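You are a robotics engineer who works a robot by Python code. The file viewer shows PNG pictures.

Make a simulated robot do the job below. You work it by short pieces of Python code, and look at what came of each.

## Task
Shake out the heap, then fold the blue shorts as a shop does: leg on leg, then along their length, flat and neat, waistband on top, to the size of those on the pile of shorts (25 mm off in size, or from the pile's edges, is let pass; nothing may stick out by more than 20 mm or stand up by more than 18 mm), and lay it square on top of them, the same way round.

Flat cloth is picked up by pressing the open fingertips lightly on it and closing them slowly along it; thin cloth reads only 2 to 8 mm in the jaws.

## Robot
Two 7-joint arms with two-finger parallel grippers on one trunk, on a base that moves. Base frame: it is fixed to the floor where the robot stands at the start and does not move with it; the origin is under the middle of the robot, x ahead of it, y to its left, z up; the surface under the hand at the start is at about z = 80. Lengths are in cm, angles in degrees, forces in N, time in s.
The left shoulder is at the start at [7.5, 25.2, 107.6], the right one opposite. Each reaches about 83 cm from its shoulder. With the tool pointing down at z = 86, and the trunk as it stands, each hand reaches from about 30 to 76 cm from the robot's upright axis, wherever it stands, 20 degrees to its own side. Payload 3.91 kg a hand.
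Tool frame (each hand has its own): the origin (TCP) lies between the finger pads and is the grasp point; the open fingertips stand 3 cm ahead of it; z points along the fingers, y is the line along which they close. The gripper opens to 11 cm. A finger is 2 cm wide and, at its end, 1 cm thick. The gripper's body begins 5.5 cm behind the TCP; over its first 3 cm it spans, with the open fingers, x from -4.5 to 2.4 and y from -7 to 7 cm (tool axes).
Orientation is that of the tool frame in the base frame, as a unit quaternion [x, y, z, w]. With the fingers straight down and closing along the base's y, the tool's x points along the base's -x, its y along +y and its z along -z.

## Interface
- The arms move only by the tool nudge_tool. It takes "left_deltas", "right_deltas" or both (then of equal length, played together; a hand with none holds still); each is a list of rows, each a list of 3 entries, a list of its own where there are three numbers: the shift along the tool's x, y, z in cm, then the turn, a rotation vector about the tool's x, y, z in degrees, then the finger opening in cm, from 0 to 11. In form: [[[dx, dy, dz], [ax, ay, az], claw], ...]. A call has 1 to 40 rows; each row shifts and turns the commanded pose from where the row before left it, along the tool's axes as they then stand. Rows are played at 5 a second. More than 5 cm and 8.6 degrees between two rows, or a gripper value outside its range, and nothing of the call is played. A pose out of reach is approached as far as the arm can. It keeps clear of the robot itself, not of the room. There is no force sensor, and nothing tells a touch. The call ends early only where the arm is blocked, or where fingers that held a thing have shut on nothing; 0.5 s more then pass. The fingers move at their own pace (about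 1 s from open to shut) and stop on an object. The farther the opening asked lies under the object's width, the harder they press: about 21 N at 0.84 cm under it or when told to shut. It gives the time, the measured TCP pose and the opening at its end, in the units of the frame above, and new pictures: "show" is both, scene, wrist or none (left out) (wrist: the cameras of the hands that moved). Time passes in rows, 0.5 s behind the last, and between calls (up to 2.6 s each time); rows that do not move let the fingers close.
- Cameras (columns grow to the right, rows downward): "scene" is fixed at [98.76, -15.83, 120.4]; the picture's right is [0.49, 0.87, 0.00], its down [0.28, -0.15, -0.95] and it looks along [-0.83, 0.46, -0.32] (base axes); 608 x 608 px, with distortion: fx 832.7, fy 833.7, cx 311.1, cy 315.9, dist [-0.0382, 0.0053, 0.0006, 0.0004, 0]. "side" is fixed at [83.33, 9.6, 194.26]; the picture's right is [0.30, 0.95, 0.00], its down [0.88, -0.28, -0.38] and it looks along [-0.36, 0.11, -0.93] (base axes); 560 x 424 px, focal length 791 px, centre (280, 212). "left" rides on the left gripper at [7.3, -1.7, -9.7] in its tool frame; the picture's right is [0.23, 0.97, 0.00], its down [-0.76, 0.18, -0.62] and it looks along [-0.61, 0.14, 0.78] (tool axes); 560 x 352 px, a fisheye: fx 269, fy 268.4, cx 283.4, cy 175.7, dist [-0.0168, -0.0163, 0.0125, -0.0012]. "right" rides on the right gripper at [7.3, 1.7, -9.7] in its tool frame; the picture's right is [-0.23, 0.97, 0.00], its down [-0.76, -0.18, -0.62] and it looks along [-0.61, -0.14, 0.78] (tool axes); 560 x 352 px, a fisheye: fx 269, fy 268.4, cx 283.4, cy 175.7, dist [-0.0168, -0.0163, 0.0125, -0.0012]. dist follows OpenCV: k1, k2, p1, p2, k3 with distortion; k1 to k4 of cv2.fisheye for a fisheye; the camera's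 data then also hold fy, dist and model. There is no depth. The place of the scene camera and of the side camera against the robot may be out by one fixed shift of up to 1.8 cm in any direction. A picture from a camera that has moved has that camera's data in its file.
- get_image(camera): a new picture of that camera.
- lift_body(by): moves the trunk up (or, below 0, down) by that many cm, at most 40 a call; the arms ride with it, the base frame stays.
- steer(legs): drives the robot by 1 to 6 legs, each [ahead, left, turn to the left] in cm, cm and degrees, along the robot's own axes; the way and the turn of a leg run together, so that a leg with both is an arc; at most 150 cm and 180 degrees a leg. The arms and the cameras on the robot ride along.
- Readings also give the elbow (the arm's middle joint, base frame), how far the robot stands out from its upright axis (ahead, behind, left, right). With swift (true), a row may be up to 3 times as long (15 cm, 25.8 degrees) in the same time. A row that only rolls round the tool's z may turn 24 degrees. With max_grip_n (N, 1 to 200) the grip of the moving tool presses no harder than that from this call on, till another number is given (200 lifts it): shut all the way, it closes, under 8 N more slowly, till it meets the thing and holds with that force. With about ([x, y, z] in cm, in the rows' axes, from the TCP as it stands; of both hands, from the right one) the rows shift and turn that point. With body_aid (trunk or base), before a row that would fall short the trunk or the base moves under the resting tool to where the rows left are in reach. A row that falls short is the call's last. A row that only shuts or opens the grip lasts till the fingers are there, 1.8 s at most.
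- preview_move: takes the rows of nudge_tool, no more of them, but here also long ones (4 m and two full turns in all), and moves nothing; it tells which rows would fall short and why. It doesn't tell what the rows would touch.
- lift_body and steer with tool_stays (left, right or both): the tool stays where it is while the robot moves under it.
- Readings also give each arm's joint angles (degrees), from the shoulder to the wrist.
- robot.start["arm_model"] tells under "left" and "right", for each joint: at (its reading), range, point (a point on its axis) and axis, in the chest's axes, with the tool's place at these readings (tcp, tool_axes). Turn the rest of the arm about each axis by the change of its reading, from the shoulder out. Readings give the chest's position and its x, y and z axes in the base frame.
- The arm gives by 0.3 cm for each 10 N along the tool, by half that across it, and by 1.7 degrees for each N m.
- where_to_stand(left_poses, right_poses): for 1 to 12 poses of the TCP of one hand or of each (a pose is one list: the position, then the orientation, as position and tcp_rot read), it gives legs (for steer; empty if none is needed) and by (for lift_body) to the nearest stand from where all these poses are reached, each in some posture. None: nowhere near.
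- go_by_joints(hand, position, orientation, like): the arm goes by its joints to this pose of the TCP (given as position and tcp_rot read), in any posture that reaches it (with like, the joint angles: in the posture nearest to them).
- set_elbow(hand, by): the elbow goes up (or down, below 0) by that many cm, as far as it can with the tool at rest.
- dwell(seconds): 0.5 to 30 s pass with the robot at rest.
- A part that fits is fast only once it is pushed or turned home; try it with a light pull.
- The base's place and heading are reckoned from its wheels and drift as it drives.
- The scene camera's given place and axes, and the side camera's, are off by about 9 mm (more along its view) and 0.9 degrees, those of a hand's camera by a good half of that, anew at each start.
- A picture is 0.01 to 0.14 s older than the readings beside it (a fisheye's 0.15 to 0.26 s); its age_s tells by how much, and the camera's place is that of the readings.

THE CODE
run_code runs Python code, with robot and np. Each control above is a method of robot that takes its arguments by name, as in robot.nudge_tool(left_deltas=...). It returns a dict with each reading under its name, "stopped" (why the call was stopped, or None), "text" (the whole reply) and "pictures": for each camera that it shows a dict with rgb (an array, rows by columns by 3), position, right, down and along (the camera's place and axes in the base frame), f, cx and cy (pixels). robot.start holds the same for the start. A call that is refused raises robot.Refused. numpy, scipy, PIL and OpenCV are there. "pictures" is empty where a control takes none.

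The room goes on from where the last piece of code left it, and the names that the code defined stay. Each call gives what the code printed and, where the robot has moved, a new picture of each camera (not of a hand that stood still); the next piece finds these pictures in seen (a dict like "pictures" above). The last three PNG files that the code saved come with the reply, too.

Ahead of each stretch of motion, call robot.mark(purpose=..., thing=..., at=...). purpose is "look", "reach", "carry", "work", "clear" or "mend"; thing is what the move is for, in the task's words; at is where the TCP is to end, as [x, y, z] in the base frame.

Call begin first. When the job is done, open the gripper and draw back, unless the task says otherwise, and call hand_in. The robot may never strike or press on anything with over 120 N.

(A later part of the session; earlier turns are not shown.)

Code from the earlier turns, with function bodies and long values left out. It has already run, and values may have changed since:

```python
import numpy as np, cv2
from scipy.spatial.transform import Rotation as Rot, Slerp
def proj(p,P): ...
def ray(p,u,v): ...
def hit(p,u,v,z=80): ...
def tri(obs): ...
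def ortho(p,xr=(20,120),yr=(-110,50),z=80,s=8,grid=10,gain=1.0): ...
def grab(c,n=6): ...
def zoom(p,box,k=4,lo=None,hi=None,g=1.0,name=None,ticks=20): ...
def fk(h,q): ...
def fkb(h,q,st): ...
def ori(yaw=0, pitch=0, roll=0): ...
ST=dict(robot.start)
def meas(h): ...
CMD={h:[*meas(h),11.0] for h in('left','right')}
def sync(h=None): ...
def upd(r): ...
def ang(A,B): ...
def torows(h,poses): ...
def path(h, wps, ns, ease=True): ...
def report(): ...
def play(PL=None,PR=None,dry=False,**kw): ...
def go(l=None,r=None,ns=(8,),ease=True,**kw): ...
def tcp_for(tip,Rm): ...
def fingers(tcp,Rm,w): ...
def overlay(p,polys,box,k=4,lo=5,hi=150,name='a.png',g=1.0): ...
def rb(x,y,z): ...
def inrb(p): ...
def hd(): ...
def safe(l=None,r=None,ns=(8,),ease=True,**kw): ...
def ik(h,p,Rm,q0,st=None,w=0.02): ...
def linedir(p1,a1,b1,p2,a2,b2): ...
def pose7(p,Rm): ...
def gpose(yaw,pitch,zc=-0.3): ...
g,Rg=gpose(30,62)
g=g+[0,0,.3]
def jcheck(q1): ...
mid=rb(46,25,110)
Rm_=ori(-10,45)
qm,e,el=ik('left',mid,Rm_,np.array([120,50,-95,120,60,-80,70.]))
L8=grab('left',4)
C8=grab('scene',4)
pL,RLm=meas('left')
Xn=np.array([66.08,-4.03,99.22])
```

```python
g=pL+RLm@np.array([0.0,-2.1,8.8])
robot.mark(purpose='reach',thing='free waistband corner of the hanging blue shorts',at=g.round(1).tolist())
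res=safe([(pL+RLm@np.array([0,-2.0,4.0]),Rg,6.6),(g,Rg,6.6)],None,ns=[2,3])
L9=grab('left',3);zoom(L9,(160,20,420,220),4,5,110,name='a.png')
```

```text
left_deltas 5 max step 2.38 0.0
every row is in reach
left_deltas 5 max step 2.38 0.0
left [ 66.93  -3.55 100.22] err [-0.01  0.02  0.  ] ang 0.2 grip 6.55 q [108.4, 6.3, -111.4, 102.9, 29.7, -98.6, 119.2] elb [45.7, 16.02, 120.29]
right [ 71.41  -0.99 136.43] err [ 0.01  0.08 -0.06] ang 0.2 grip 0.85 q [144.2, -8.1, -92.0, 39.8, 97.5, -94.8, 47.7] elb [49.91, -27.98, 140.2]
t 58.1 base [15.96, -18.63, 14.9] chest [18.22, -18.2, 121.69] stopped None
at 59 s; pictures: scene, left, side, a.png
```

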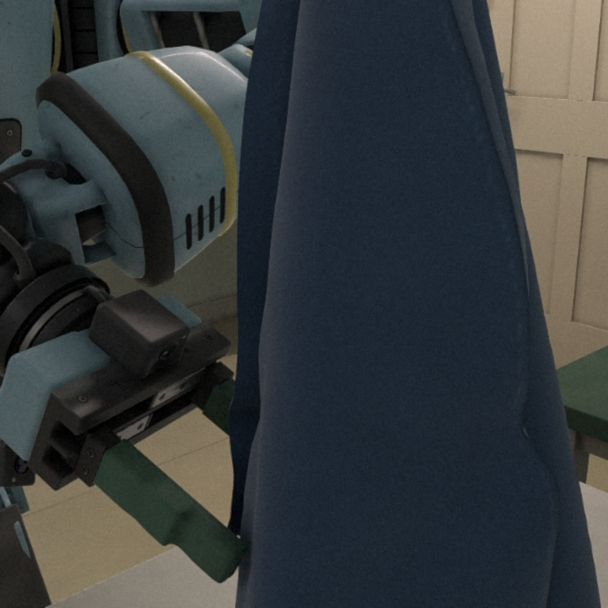

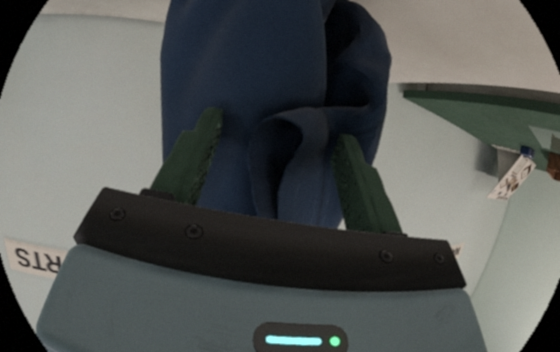

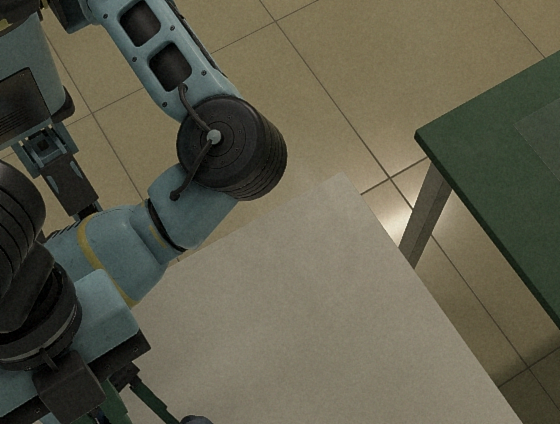

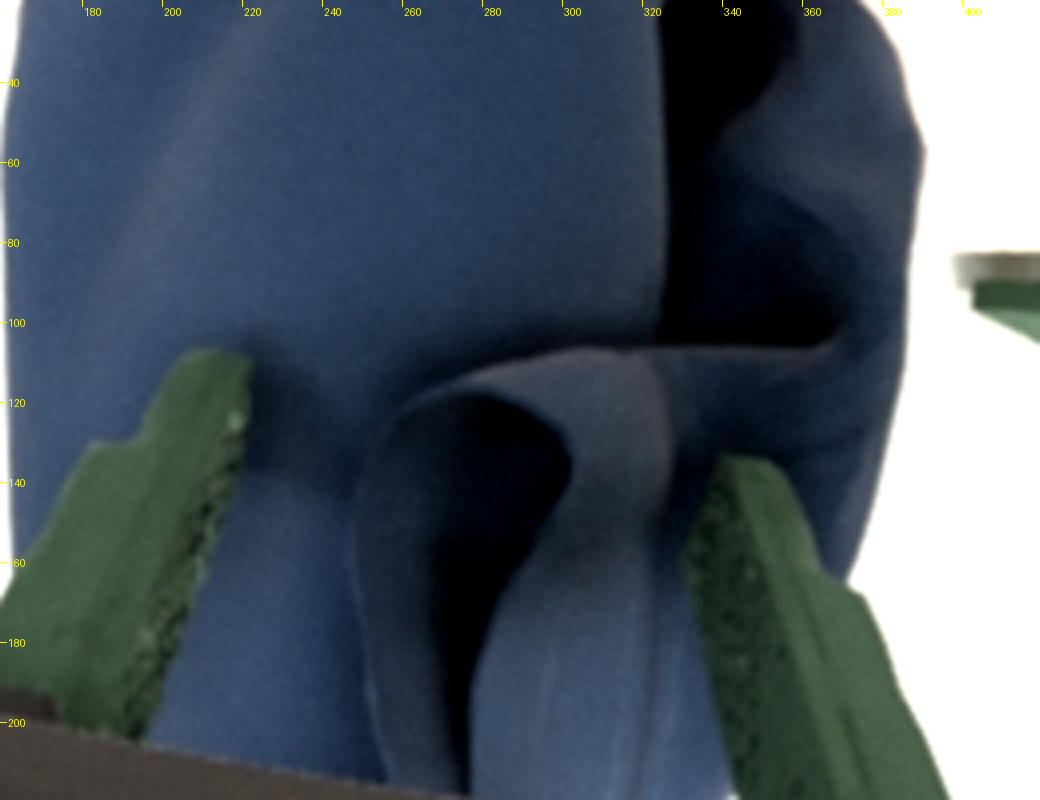

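```python
C9=grab('scene',2);pL,RLm=meas('left')
X,e=tri([(L9,276,117),(C9,233,532)]);print(X,e,(RLm.T@(X-pL)).round(1))
robot.mark(purpose='work',thing='pinch the free waistband corner',at=g.round(1).tolist())
_=go([(g+Rg@np.array([0,0.2,0.5]),None,3),(g+Rg@np.array([0,0.3,0.9]),None,0),(None,None,0)],None,ns=[2,2,1])
L9=grab('left',3);zoom(L9,(160,20,420,220),4,5,110,name='a.png')
```

```text
[68.27 -3.14 98.3 ] [0.64 0.64] [ 1.1 -0.3  2.1]
left_deltas 5 max step 0.29 0.0
left [67.42 -2.95 99.84] err [-0.06 -0.03  0.04] ang 0.3 grip 0.66 q [108.0, 7.0, -111.7, 102.2, 28.9, -97.5, 118.8] elb [45.49, 16.4, 120.01]
right [ 71.41  -1.   136.41] err [ 0.01  0.07 -0.08] ang 0.3 grip 0.85 q [144.1, -8.1, -92.0, 39.8, 97.5, -94.8, 47.7] elb [49.91, -27.98, 140.2]
t 60.4 base [15.96, -18.63, 14.9] chest [18.22, -18.2, 121.69] stopped None
at 61 s; pictures: scene, left, side, a.png
```

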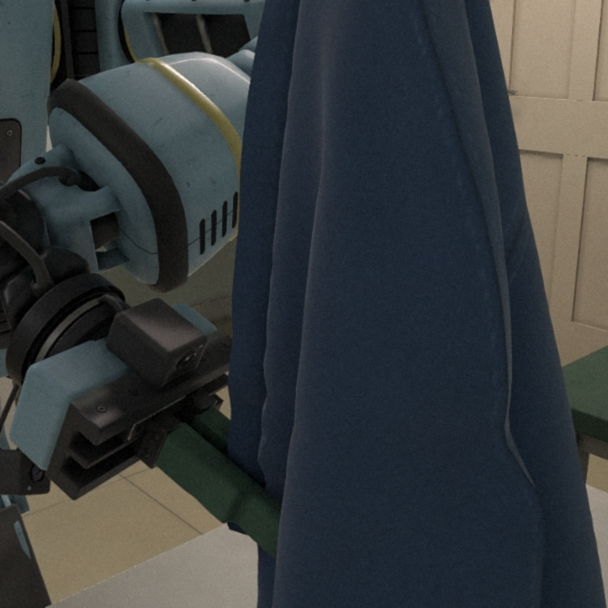

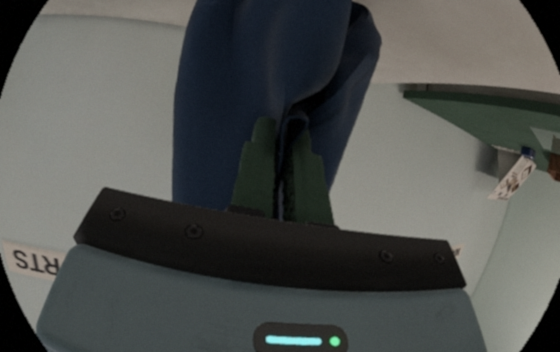

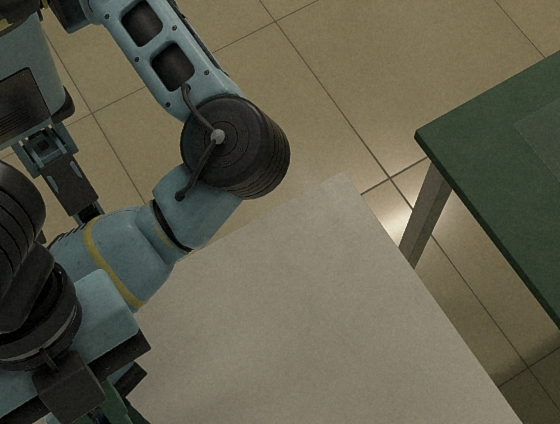

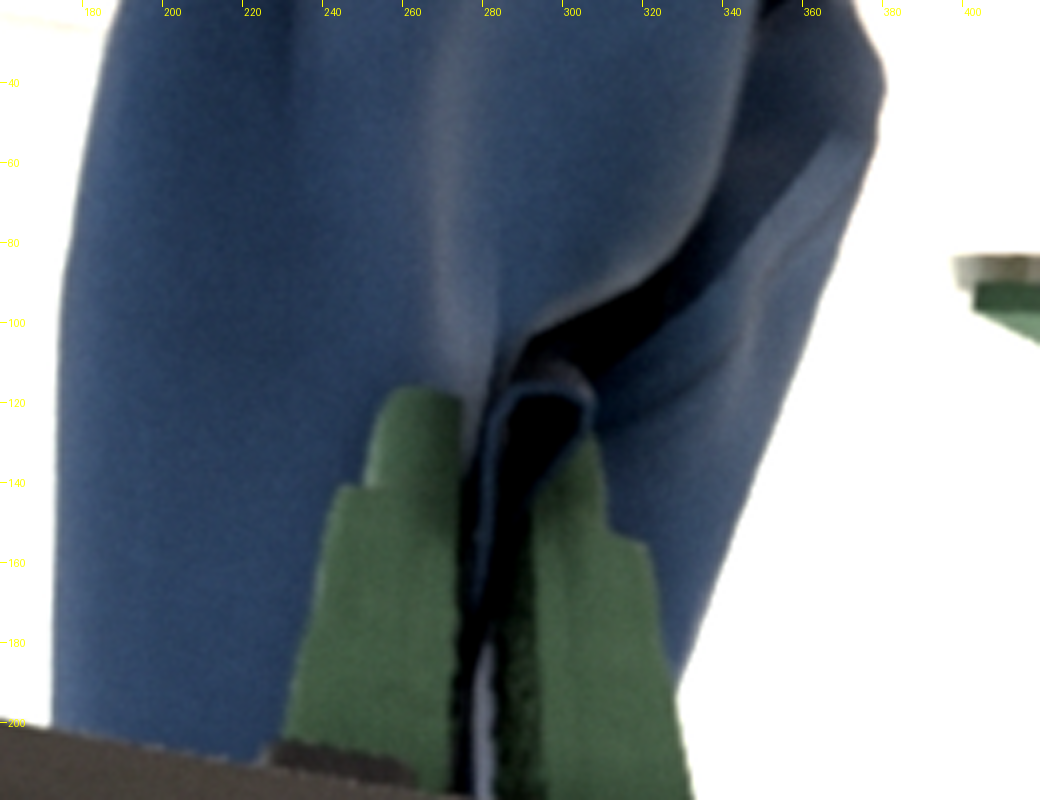

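```python
robot.mark(purpose='work',thing='spread the waistband of the blue shorts',at=rb(46,10,107).round(1).tolist())
res=safe([(rb(46,10,107),ori(12,50),0)],None,ns=[5])
L9=grab('left',3);zoom(L9,(160,0,420,220),4,5,110,name='a.png')
```

```text
left_deltas 5 max step 3.44 4.32
every row is in reach
left_deltas 5 max step 3.44 4.32
left [ 57.69   2.85 106.99] err [-0.15 -0.01 -0.01] ang 0.3 grip 0.66 q [120.6, 32.8, -107.1, 133.9, 40.9, -85.5, 105.2] elb [37.6, 29.2, 126.9]
right [ 71.41  -0.99 136.41] err [ 0.01  0.08 -0.08] ang 0.2 grip 0.85 q [143.9, -8.0, -92.1, 39.9, 97.5, -94.6, 47.7] elb [49.9, -28.0, 140.3]
t 62.8 base [15.96, -18.63, 14.9] chest [18.16, -18.19, 121.79] stopped None
at 63 s; pictures: scene, left, side, a.png
```

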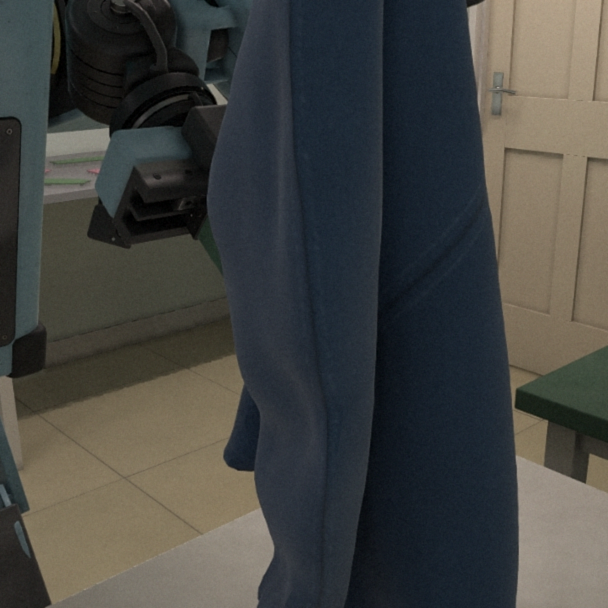

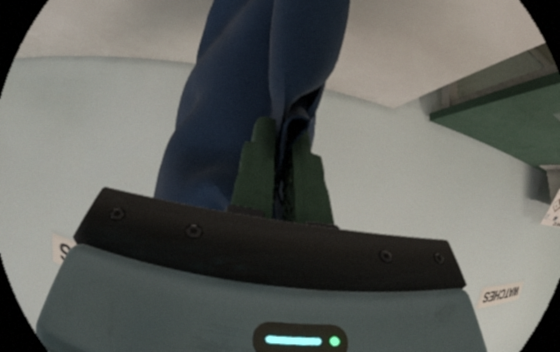

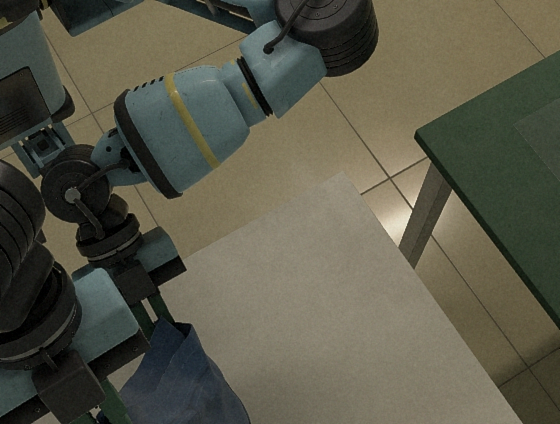

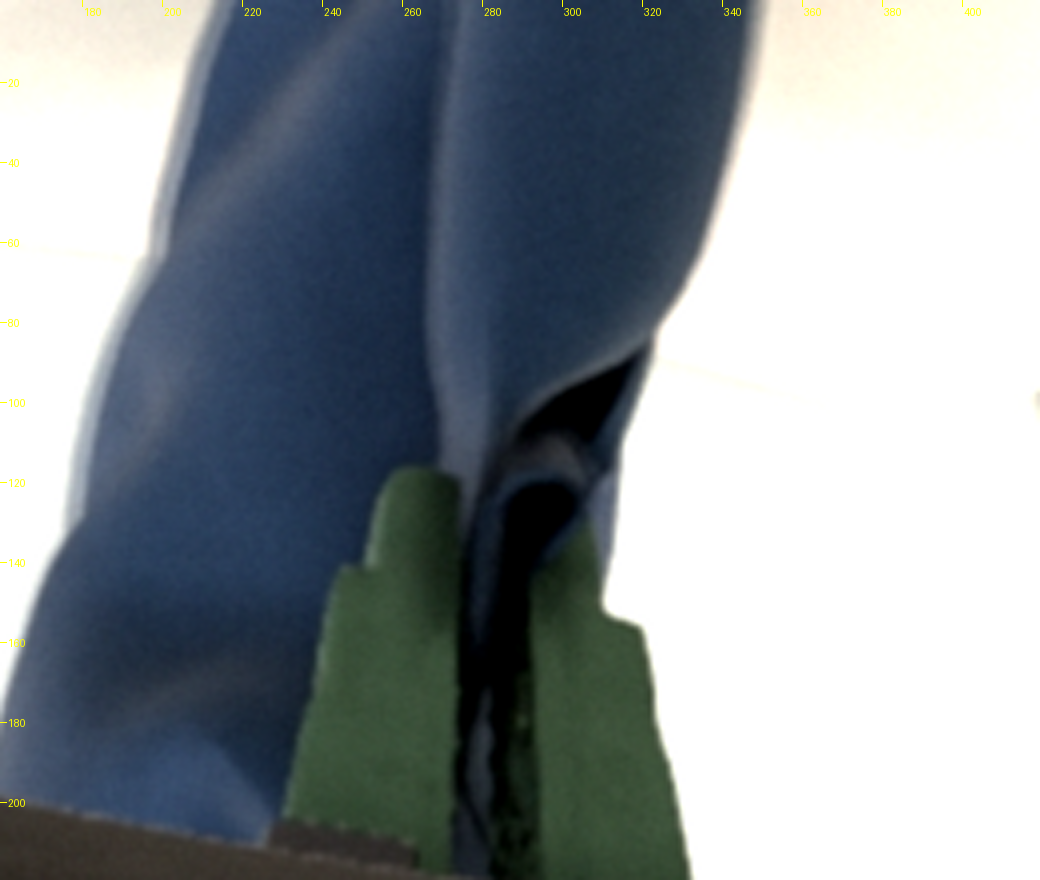

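```python
Rg=ori(40,58)
g=np.array([66.0,-4.6,100.4])
robot.mark(purpose='mend',thing='free the caught leg fold, keep the waistband corner',at=g.round(1).tolist())
res=safe([(g,Rg,0),(g-0.3*Rg[:,2],None,3.6)],None,ns=[6,1])
r=robot.dwell(seconds=0.8);upd(r)
L9=grab('left',3);C9=grab('scene',3);zoom(L9,(160,20,420,220),4,5,110,name='a.png');zoom(C9,(100,380,340,608),4,5,90,name='b.png')
```

```text
left_deltas 7 max step 2.91 4.85
every row is in reach
left_deltas 7 max step 2.91 4.85
left [ 65.74  -4.77 100.58] err [-0.07 -0.01  0.02] ang 0.2 grip 3.55 q [108.5, 1.4, -108.7, 98.0, 39.7, -105.1, 123.7] elb [46.41, 13.21, 120.49]
right [ 71.39  -0.98 136.39] err [-0.01  0.09 -0.1 ] ang 0.3 grip 0.85 q [144.1, -8.1, -92.1, 39.8, 97.5, -94.7, 47.7] elb [49.99, -28.01, 140.2]
t 65.4 base [15.96, -18.63, 14.9] chest [18.19, -18.22, 121.71] stopped None
at 67 s; pictures: scene, left, side, a.png, b.png
```

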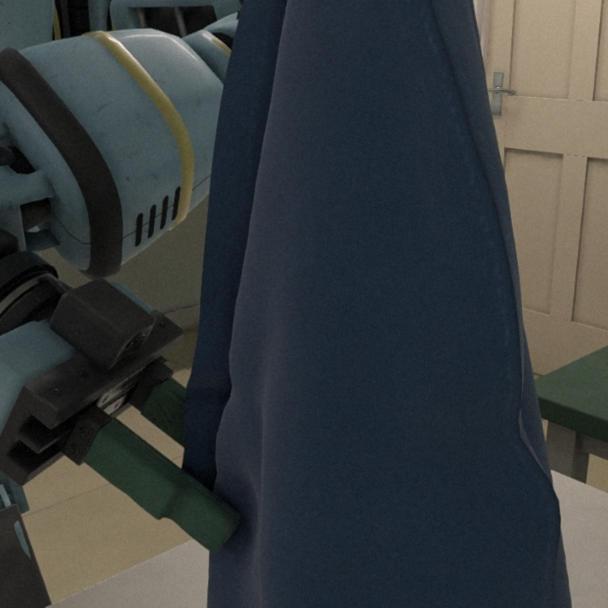

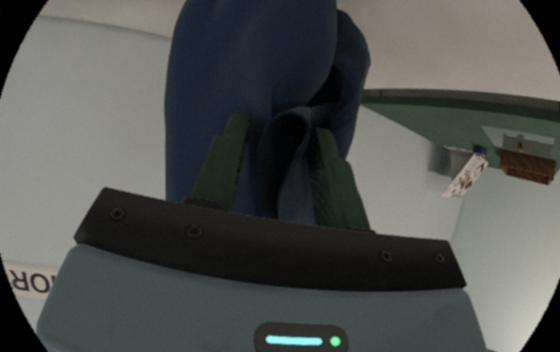

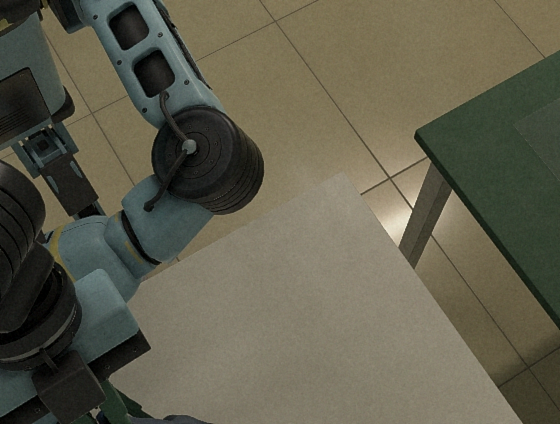

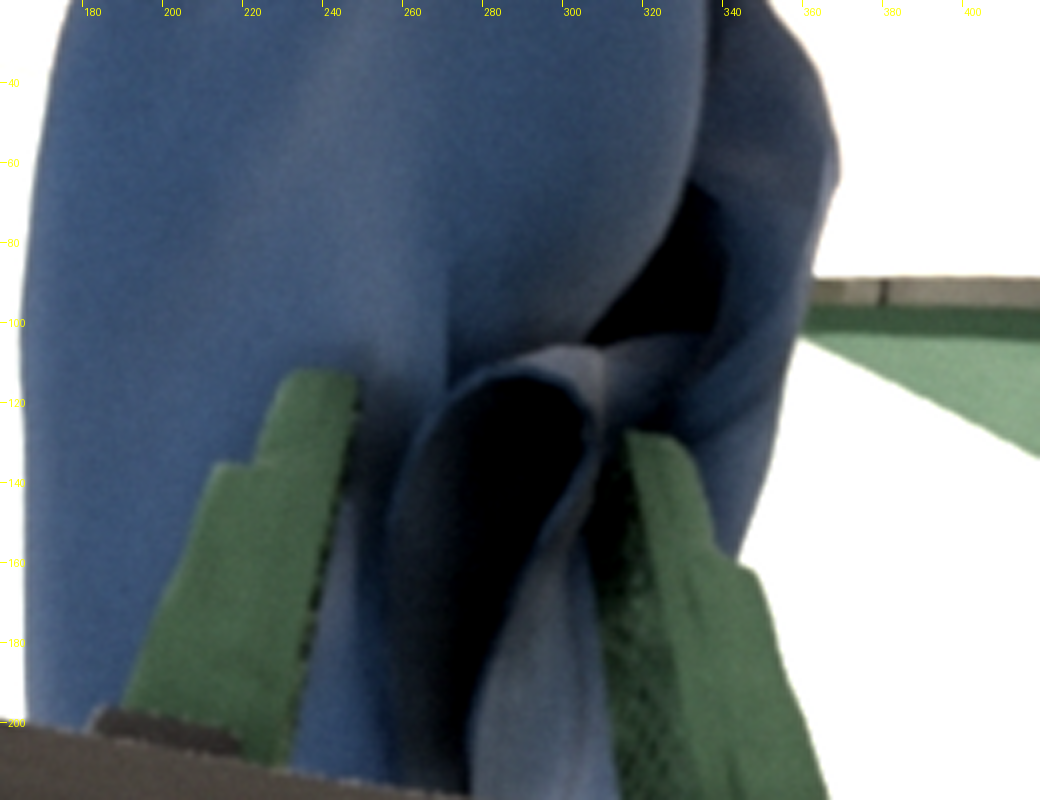

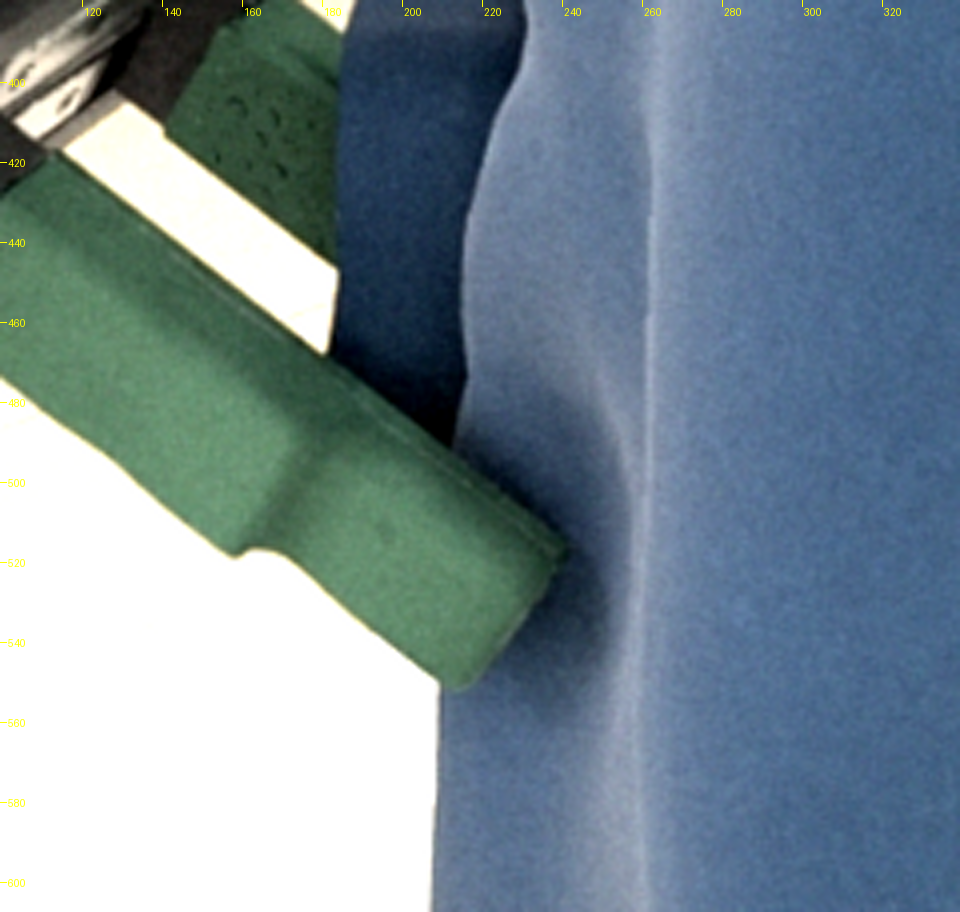

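```python
g2=CMD['left'][0]+Rg@np.array([0.2,-0.5,-1.7])
robot.mark(purpose='mend',thing='free the caught leg fold, keep the waistband corner',at=g2.round(1).tolist())
res=safe([(g2,Rg,3.6)],None,ns=[3])
L9=grab('left',3);C9=grab('scene',3);zoom(L9,(160,20,420,220),4,5,110,name='a.png');zoom(C9,(100,380,340,608),4,5,90,name='b.png')
```

```text
left_deltas 3 max step 0.75 0.0
every row is in reach
left_deltas 3 max step 0.75 0.0
left [ 64.87  -6.17 101.23] err [-0.07 -0.03 -0.06] ang 0.2 grip 3.55 q [110.2, -0.6, -108.9, 98.7, 42.3, -106.3, 125.5] elb [46.6, 11.99, 121.31]
right [ 71.44  -1.01 136.4 ] err [ 0.04  0.06 -0.09] ang 0.2 grip 0.85 q [144.3, -8.1, -92.0, 39.8, 97.5, -94.8, 47.7] elb [50.02, -28.0, 140.19]
t 67.8 base [15.96, -18.63, 14.9] chest [18.23, -18.2, 121.64] stopped None
at 69 s; pictures: scene, left, side, a.png, b.png
```

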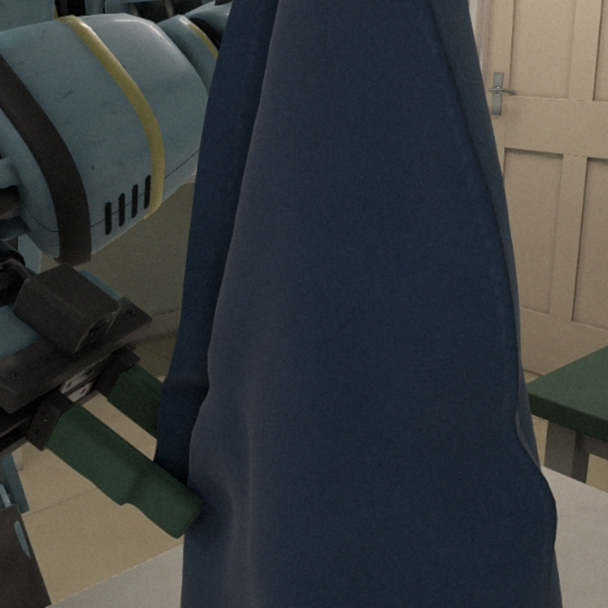

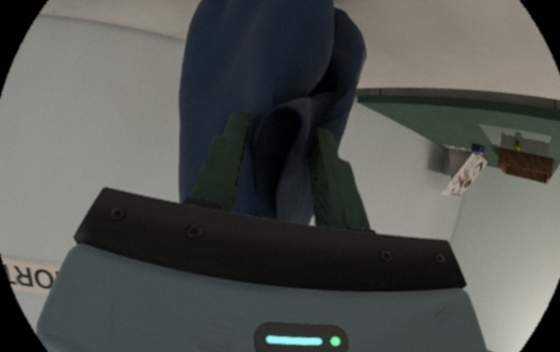

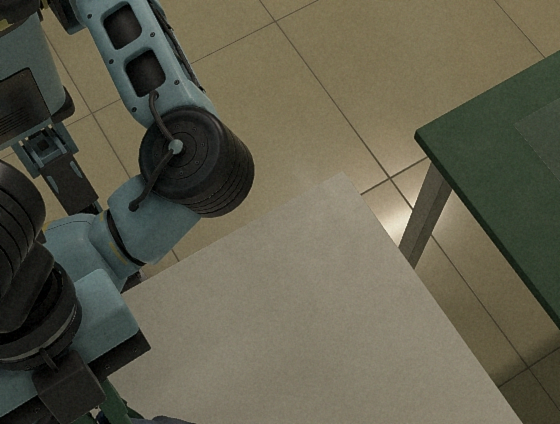

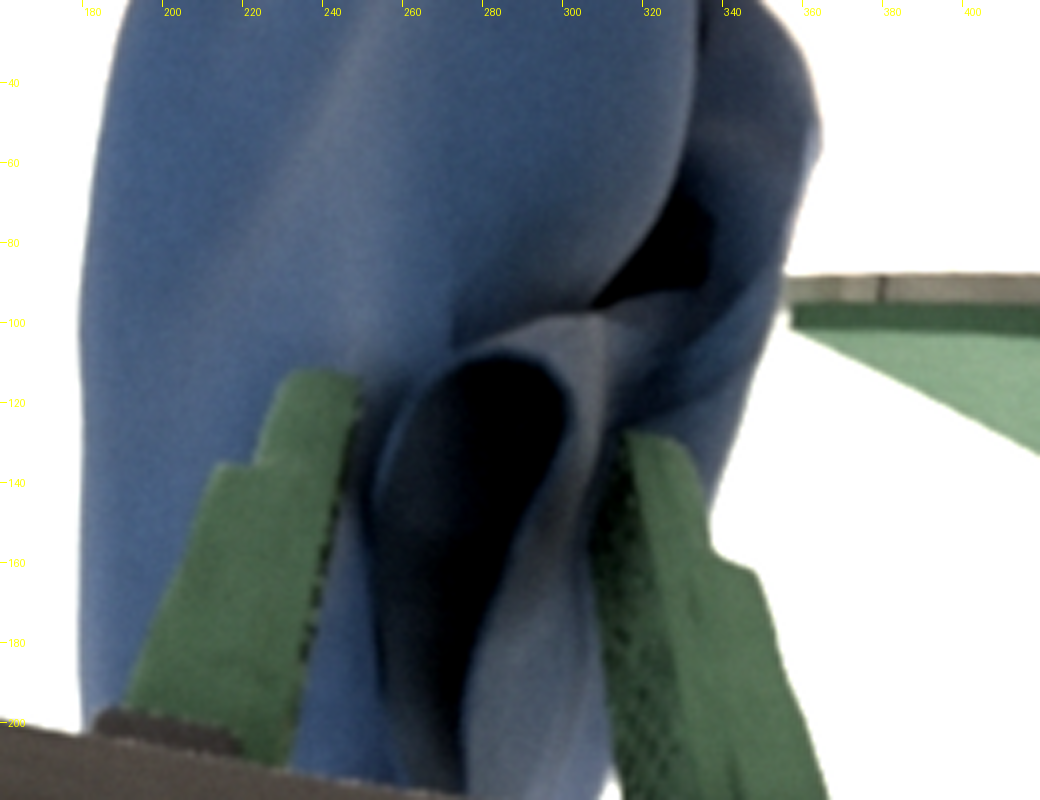

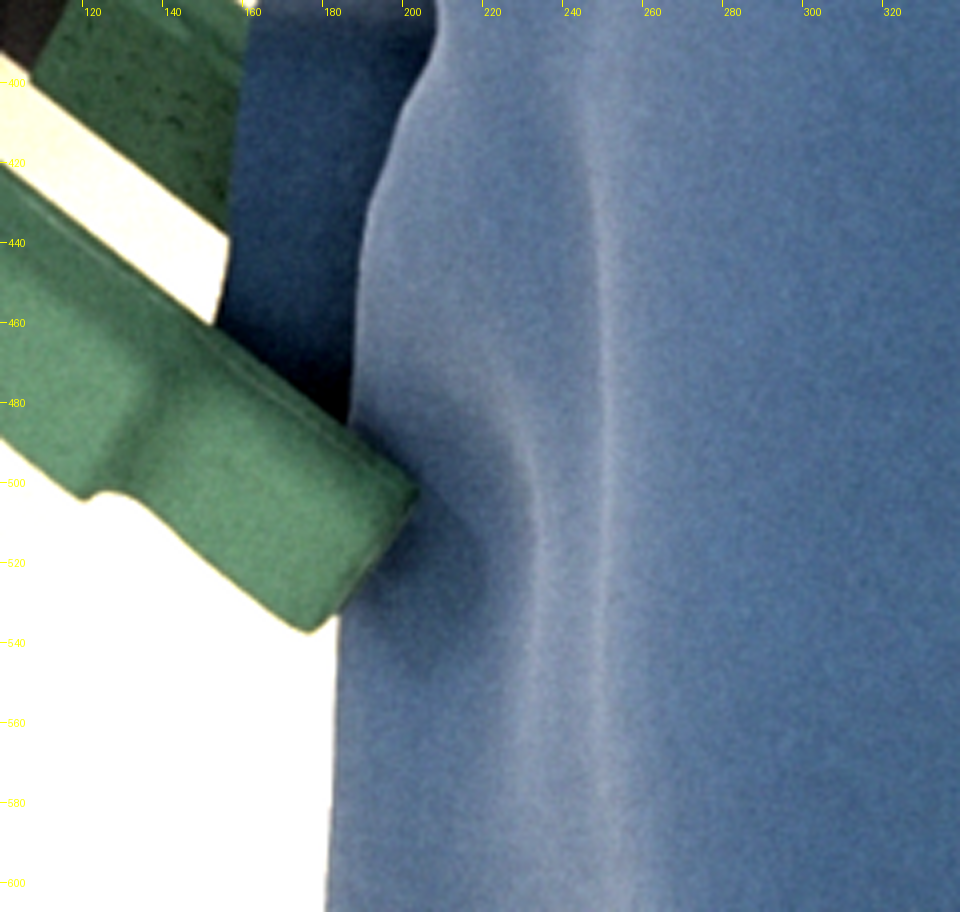

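```python
g2=CMD['left'][0]+Rg@np.array([0.5,0.2,-1.4])
res=safe([(g2,Rg,3.6)],None,ns=[2])
L9=grab('left',3);C9=grab('scene',3);zoom(L9,(160,20,420,220),4,5,110,name='a.png');zoom(C9,(80,380,320,608),4,5,90,name='b.png')
```

```text
left_deltas 2 max step 0.79 0.0
every row is in reach
left_deltas 2 max step 0.79 0.0
left [ 63.63  -6.96 101.64] err [-0.07 -0.04  0.03] ang 0.3 grip 3.55 q [112.6, -2.4, -110.8, 100.3, 46.0, -106.3, 129.1] elb [46.7, 10.99, 122.9]
right [ 71.4   -1.02 136.5 ] err [0.   0.05 0.01] ang 0.2 grip 0.85 q [144.1, -8.1, -92.1, 39.8, 97.5, -94.7, 47.7] elb [49.9, -27.99, 140.3]
t 69.7 base [15.96, -18.63, 14.9] chest [18.18, -18.23, 121.75] stopped None
at 71 s; pictures: scene, left, side, a.png, b.png
```

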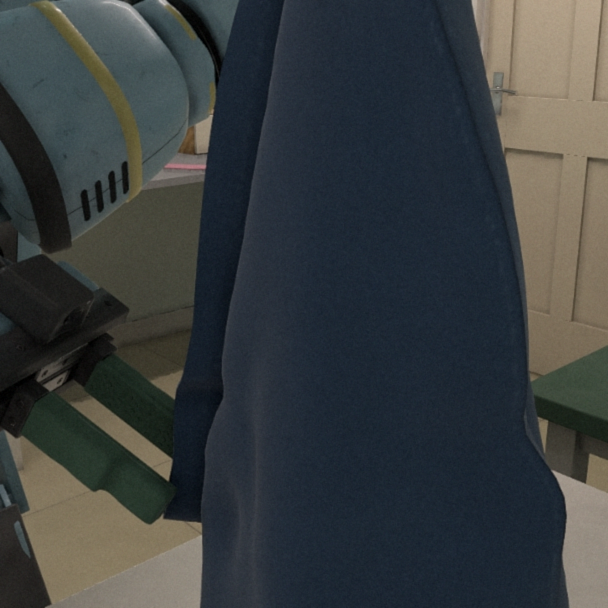

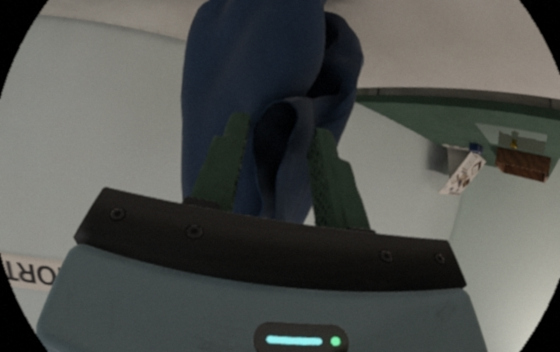

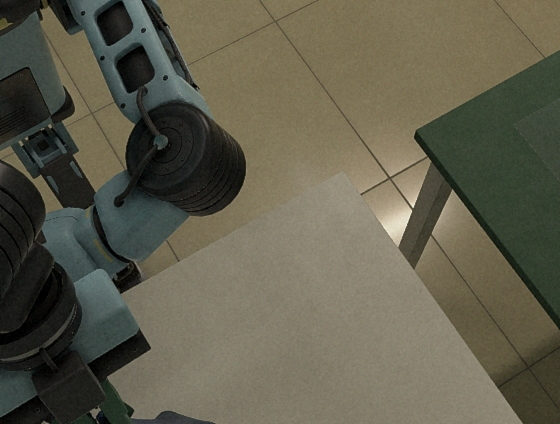

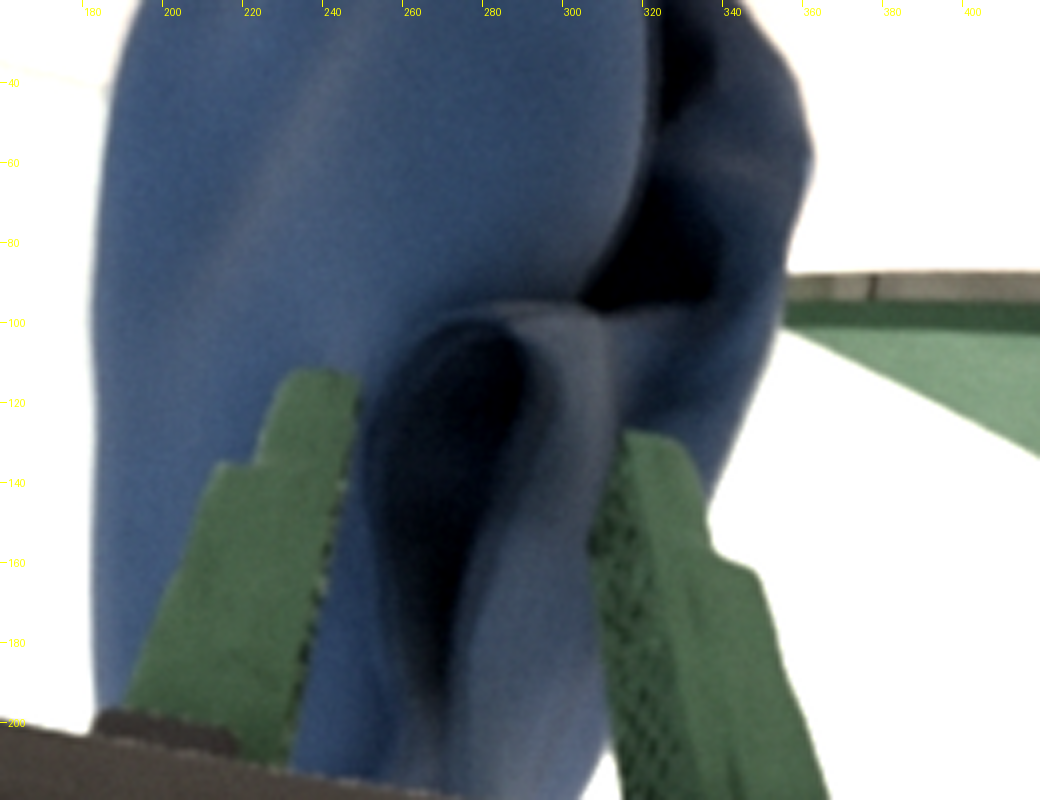

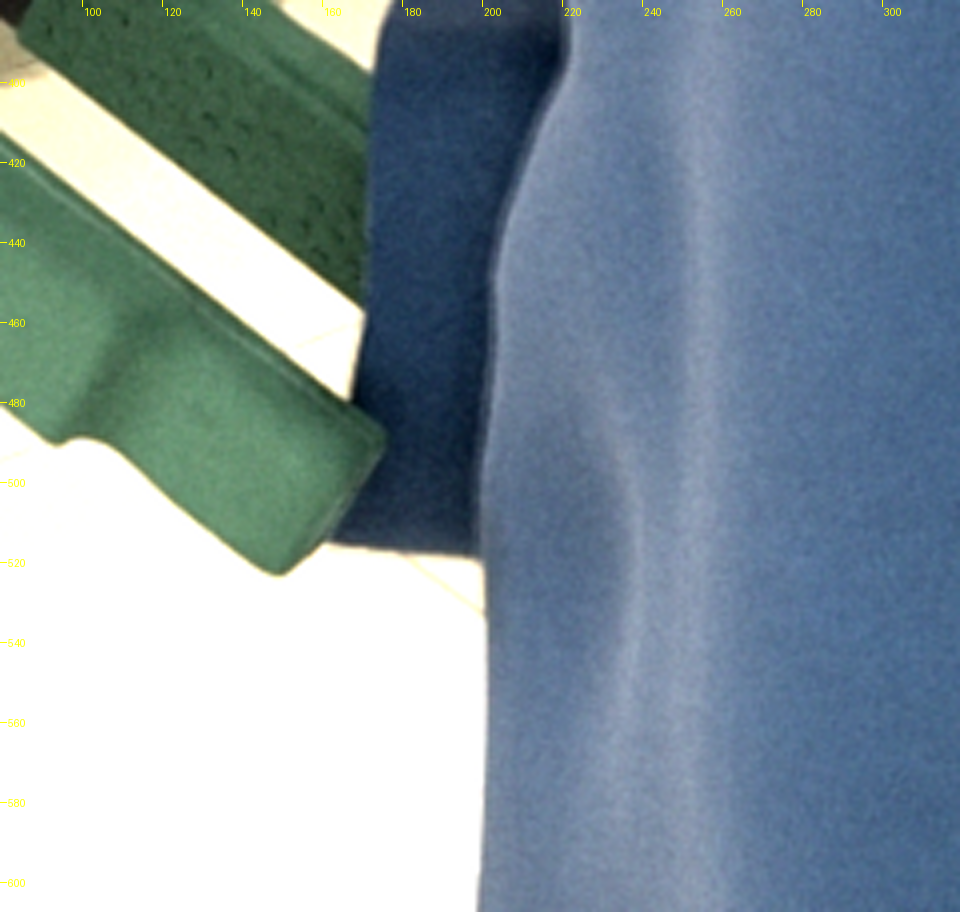

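```python
tip=CMD['left'][0]+3*Rg[:,2]
fw=np.array([np.cos(np.radians(40)),np.sin(np.radians(40)),0]);lf=np.array([-fw[1],fw[0],0])
tip2=tip+1.7*fw+0.45*lf+[0,0,0.1]
Rg=ori(40,72);g=tcp_for(tip2,Rg)
robot.mark(purpose='reach',thing='free waistband corner of the hanging blue shorts',at=g.round(1).tolist())
res=safe([(g,Rg,4.5)],None,ns=[3])
L9=grab('left',3);C9=grab('scene',3);zoom(L9,(160,20,420,220),4,5,110,name='a.png');zoom(C9,(80,380,320,608),4,5,90,name='b.png')
```

```text
left_deltas 3 max step 0.66 4.67
every row is in reach
left_deltas 3 max step 0.66 4.67
left [ 64.41  -5.69 101.07] err [-0.07 -0.01  0.02] ang 0.3 grip 4.46 q [114.9, -7.4, -121.7, 98.8, 40.4, -109.2, 136.2] elb [46.9, 8.39, 123.62]
right [ 71.41  -1.02 136.46] err [ 0.01  0.05 -0.03] ang 0.2 grip 0.85 q [144.1, -8.1, -92.1, 39.8, 97.5, -94.7, 47.7] elb [49.9, -27.99, 140.3]
t 71.9 base [15.96, -18.63, 14.9] chest [18.19, -18.23, 121.72] stopped None
at 73 s; pictures: scene, left, side, a.png, b.png
```

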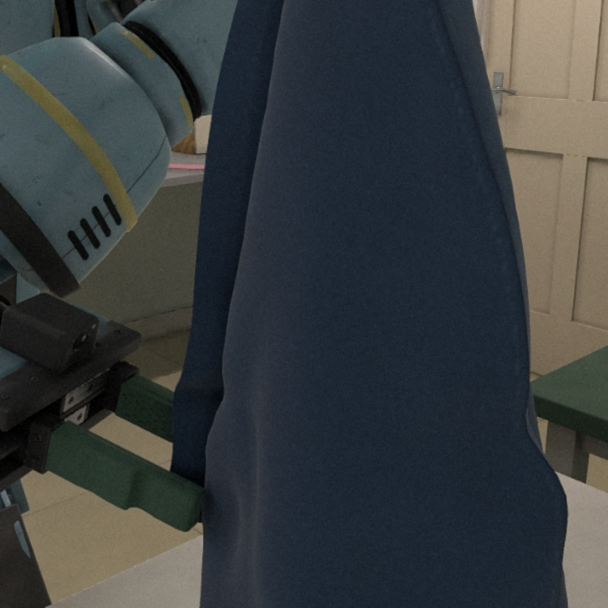

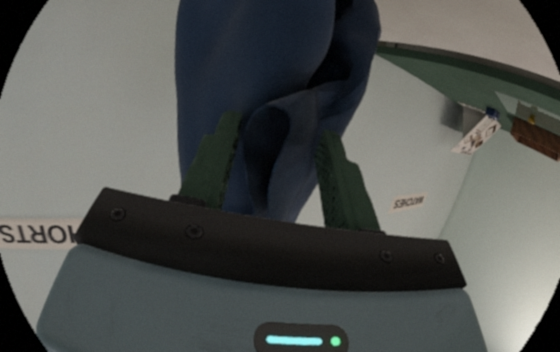

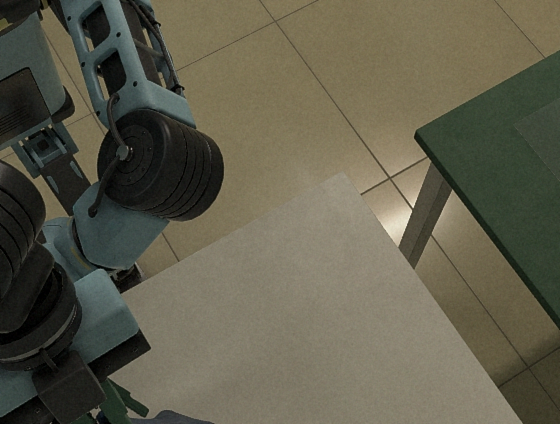

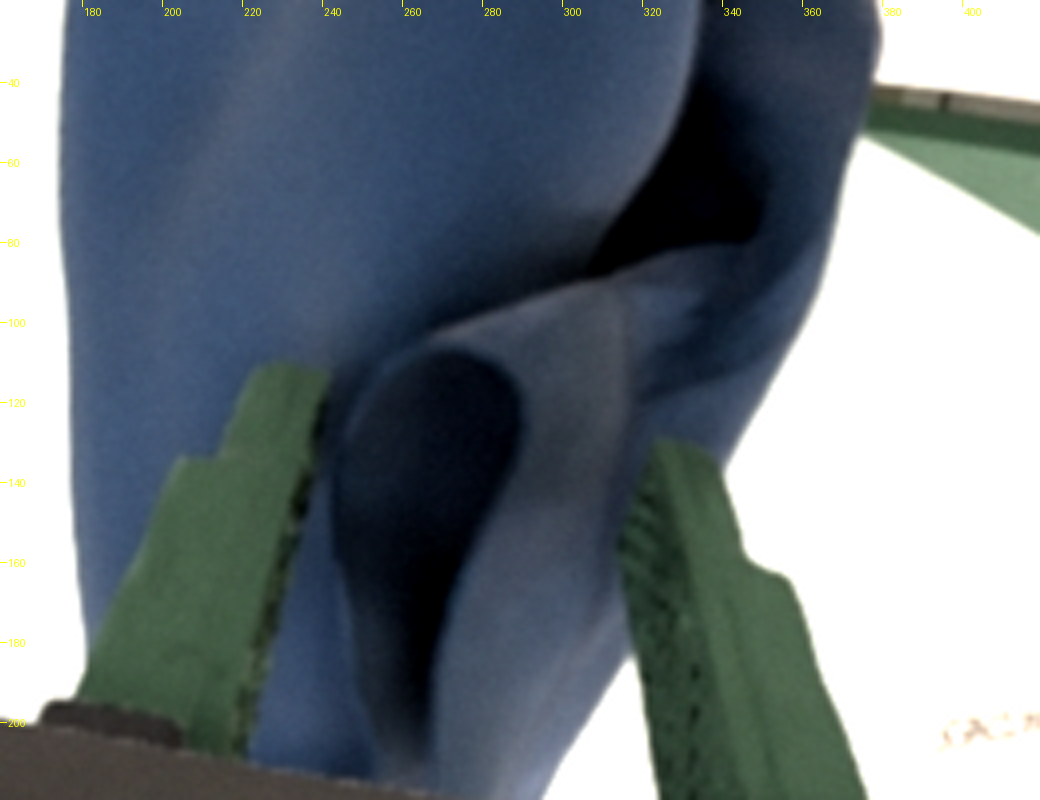

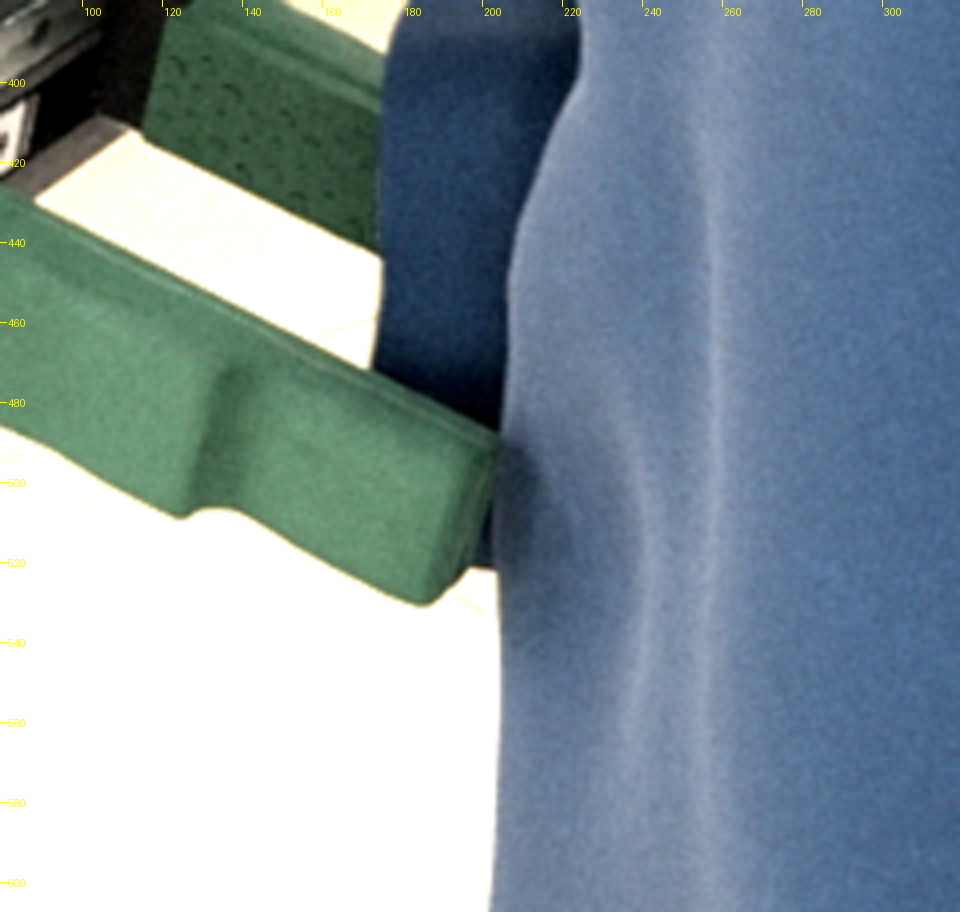

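```python
robot.mark(purpose='work',thing='pinch the free waistband corner and draw it out',at=rb(46,10,107).round(1).tolist())
_=go([(g+Rg@np.array([0,-0.5,-0.05]),None,0),(None,None,0)],None,ns=[3,1])
if ST['left_gripper_width']>0.2:
    res=safe([(rb(46,10,107),ori(15,55),0)],None,ns=[5])
L9=grab('left',3);zoom(L9,(160,0,420,220),4,5,110,name='a.png')
```

```text
left_deltas 4 max step 0.22 0.0
left [ 64.64  -6.09 101.13] err [-0.12  0.01  0.07] ang 0.3 grip 0.45 q [114.7, -7.9, -121.3, 97.8, 40.5, -109.1, 135.7] elb [46.91, 8.08, 123.42]
right [ 71.4   -1.01 136.41] err [ 0.    0.06 -0.08] ang 0.2 grip 0.85 q [144.1, -8.1, -92.1, 39.8, 97.5, -94.7, 47.7] elb [49.9, -27.99, 140.3]
t 74.3 base [15.96, -18.63, 14.9] chest [18.19, -18.21, 121.72] stopped None
left_deltas 5 max step 3.29 6.03
every row is in reach
left_deltas 5 max step 3.29 6.03
left [ 57.69   2.83 107.01] err [-0.15 -0.03  0.01] ang 0.2 grip 0.43 q [131.8, 25.7, -120.3, 134.7, 39.2, -83.3, 120.6] elb [38.5, 25.69, 132.41]
right [ 71.39  -1.02 136.42] err [-0.01  0.05 -0.07] ang 0.2 grip 0.85 q [144.0, -8.0, -92.1, 39.9, 97.5, -94.7, 47.7] elb [49.9, -27.99, 140.3]
t 75.9 base [15.96, -18.63, 14.9] chest [18.15, -18.22, 121.76] stopped None
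at 76 s; pictures: scene, left, side, a.png
```

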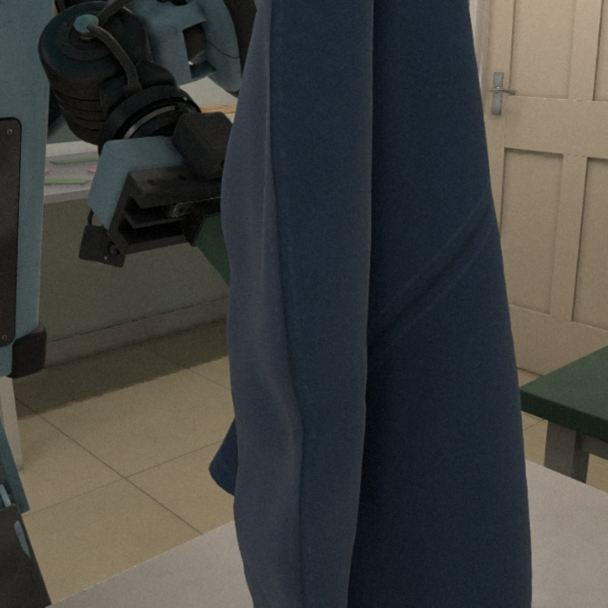

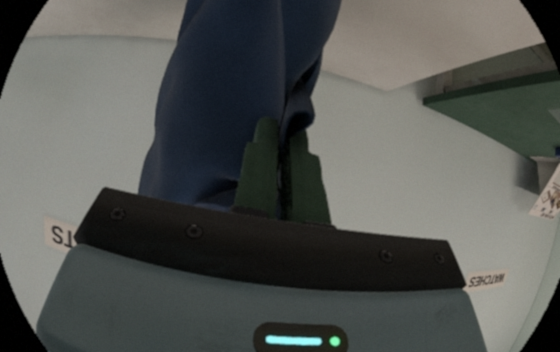

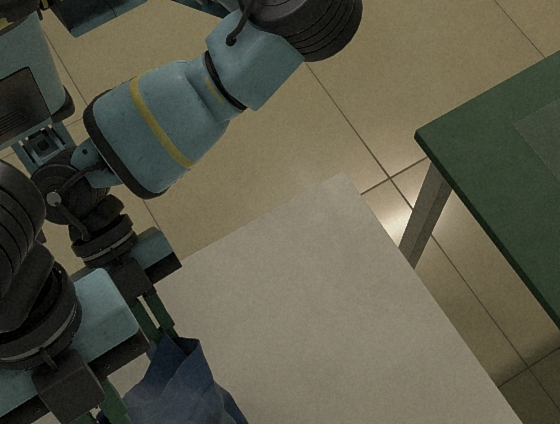

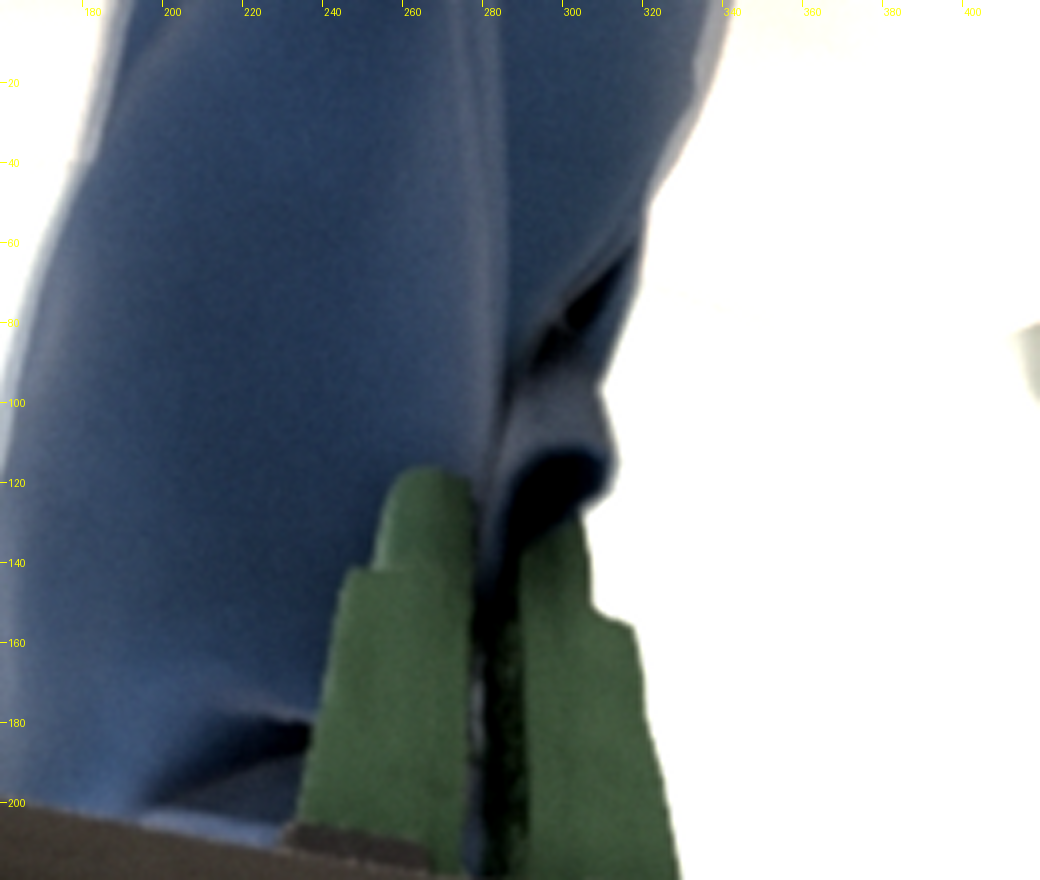

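```python
robot.mark(purpose='work',thing='spread the waistband of the blue shorts',at=rb(47,27,130).round(1).tolist())
res=safe([(rb(46,19,116),ori(-5,50),0),(rb(47,27,130),ori(-35,40),0)],[(rb(57,1,135),ori(15,28),0),(rb(56,-3,133),ori(15,25),0)],ns=[4,5])
r=robot.dwell(seconds=0.8);upd(r)
L9=grab('left',3);R9=grab('right',3);zoom(L9,(100,0,460,220),3,5,110,name='a.png')
```

```text
left_deltas 9 max step 3.94 6.32
right_deltas 9 max step 1.12 0.6
every row is in reach
left_deltas 9 max step 3.94 6.32
right_deltas 9 max step 1.12 0.6
left [ 54.28  19.51 129.99] err [-0.16 -0.04 -0.01] ang 0.3 grip 0.45 q [149.0, 65.1, -99.0, 105.9, 118.8, -72.5, -5.4] elb [18.59, 37.92, 131.81]
right [ 70.78  -7.06 132.99] err [-0.07  0.07 -0.01] ang 0.2 grip 0.85 q [142.1, 8.1, -91.2, 65.5, 98.2, -93.7, 57.4] elb [53.59, -36.69, 139.89]
t 79.1 base [15.96, -18.63, 14.9] chest [18.16, -18.21, 121.76] stopped None
at 81 s; pictures: scene, right, left, side, a.png
```

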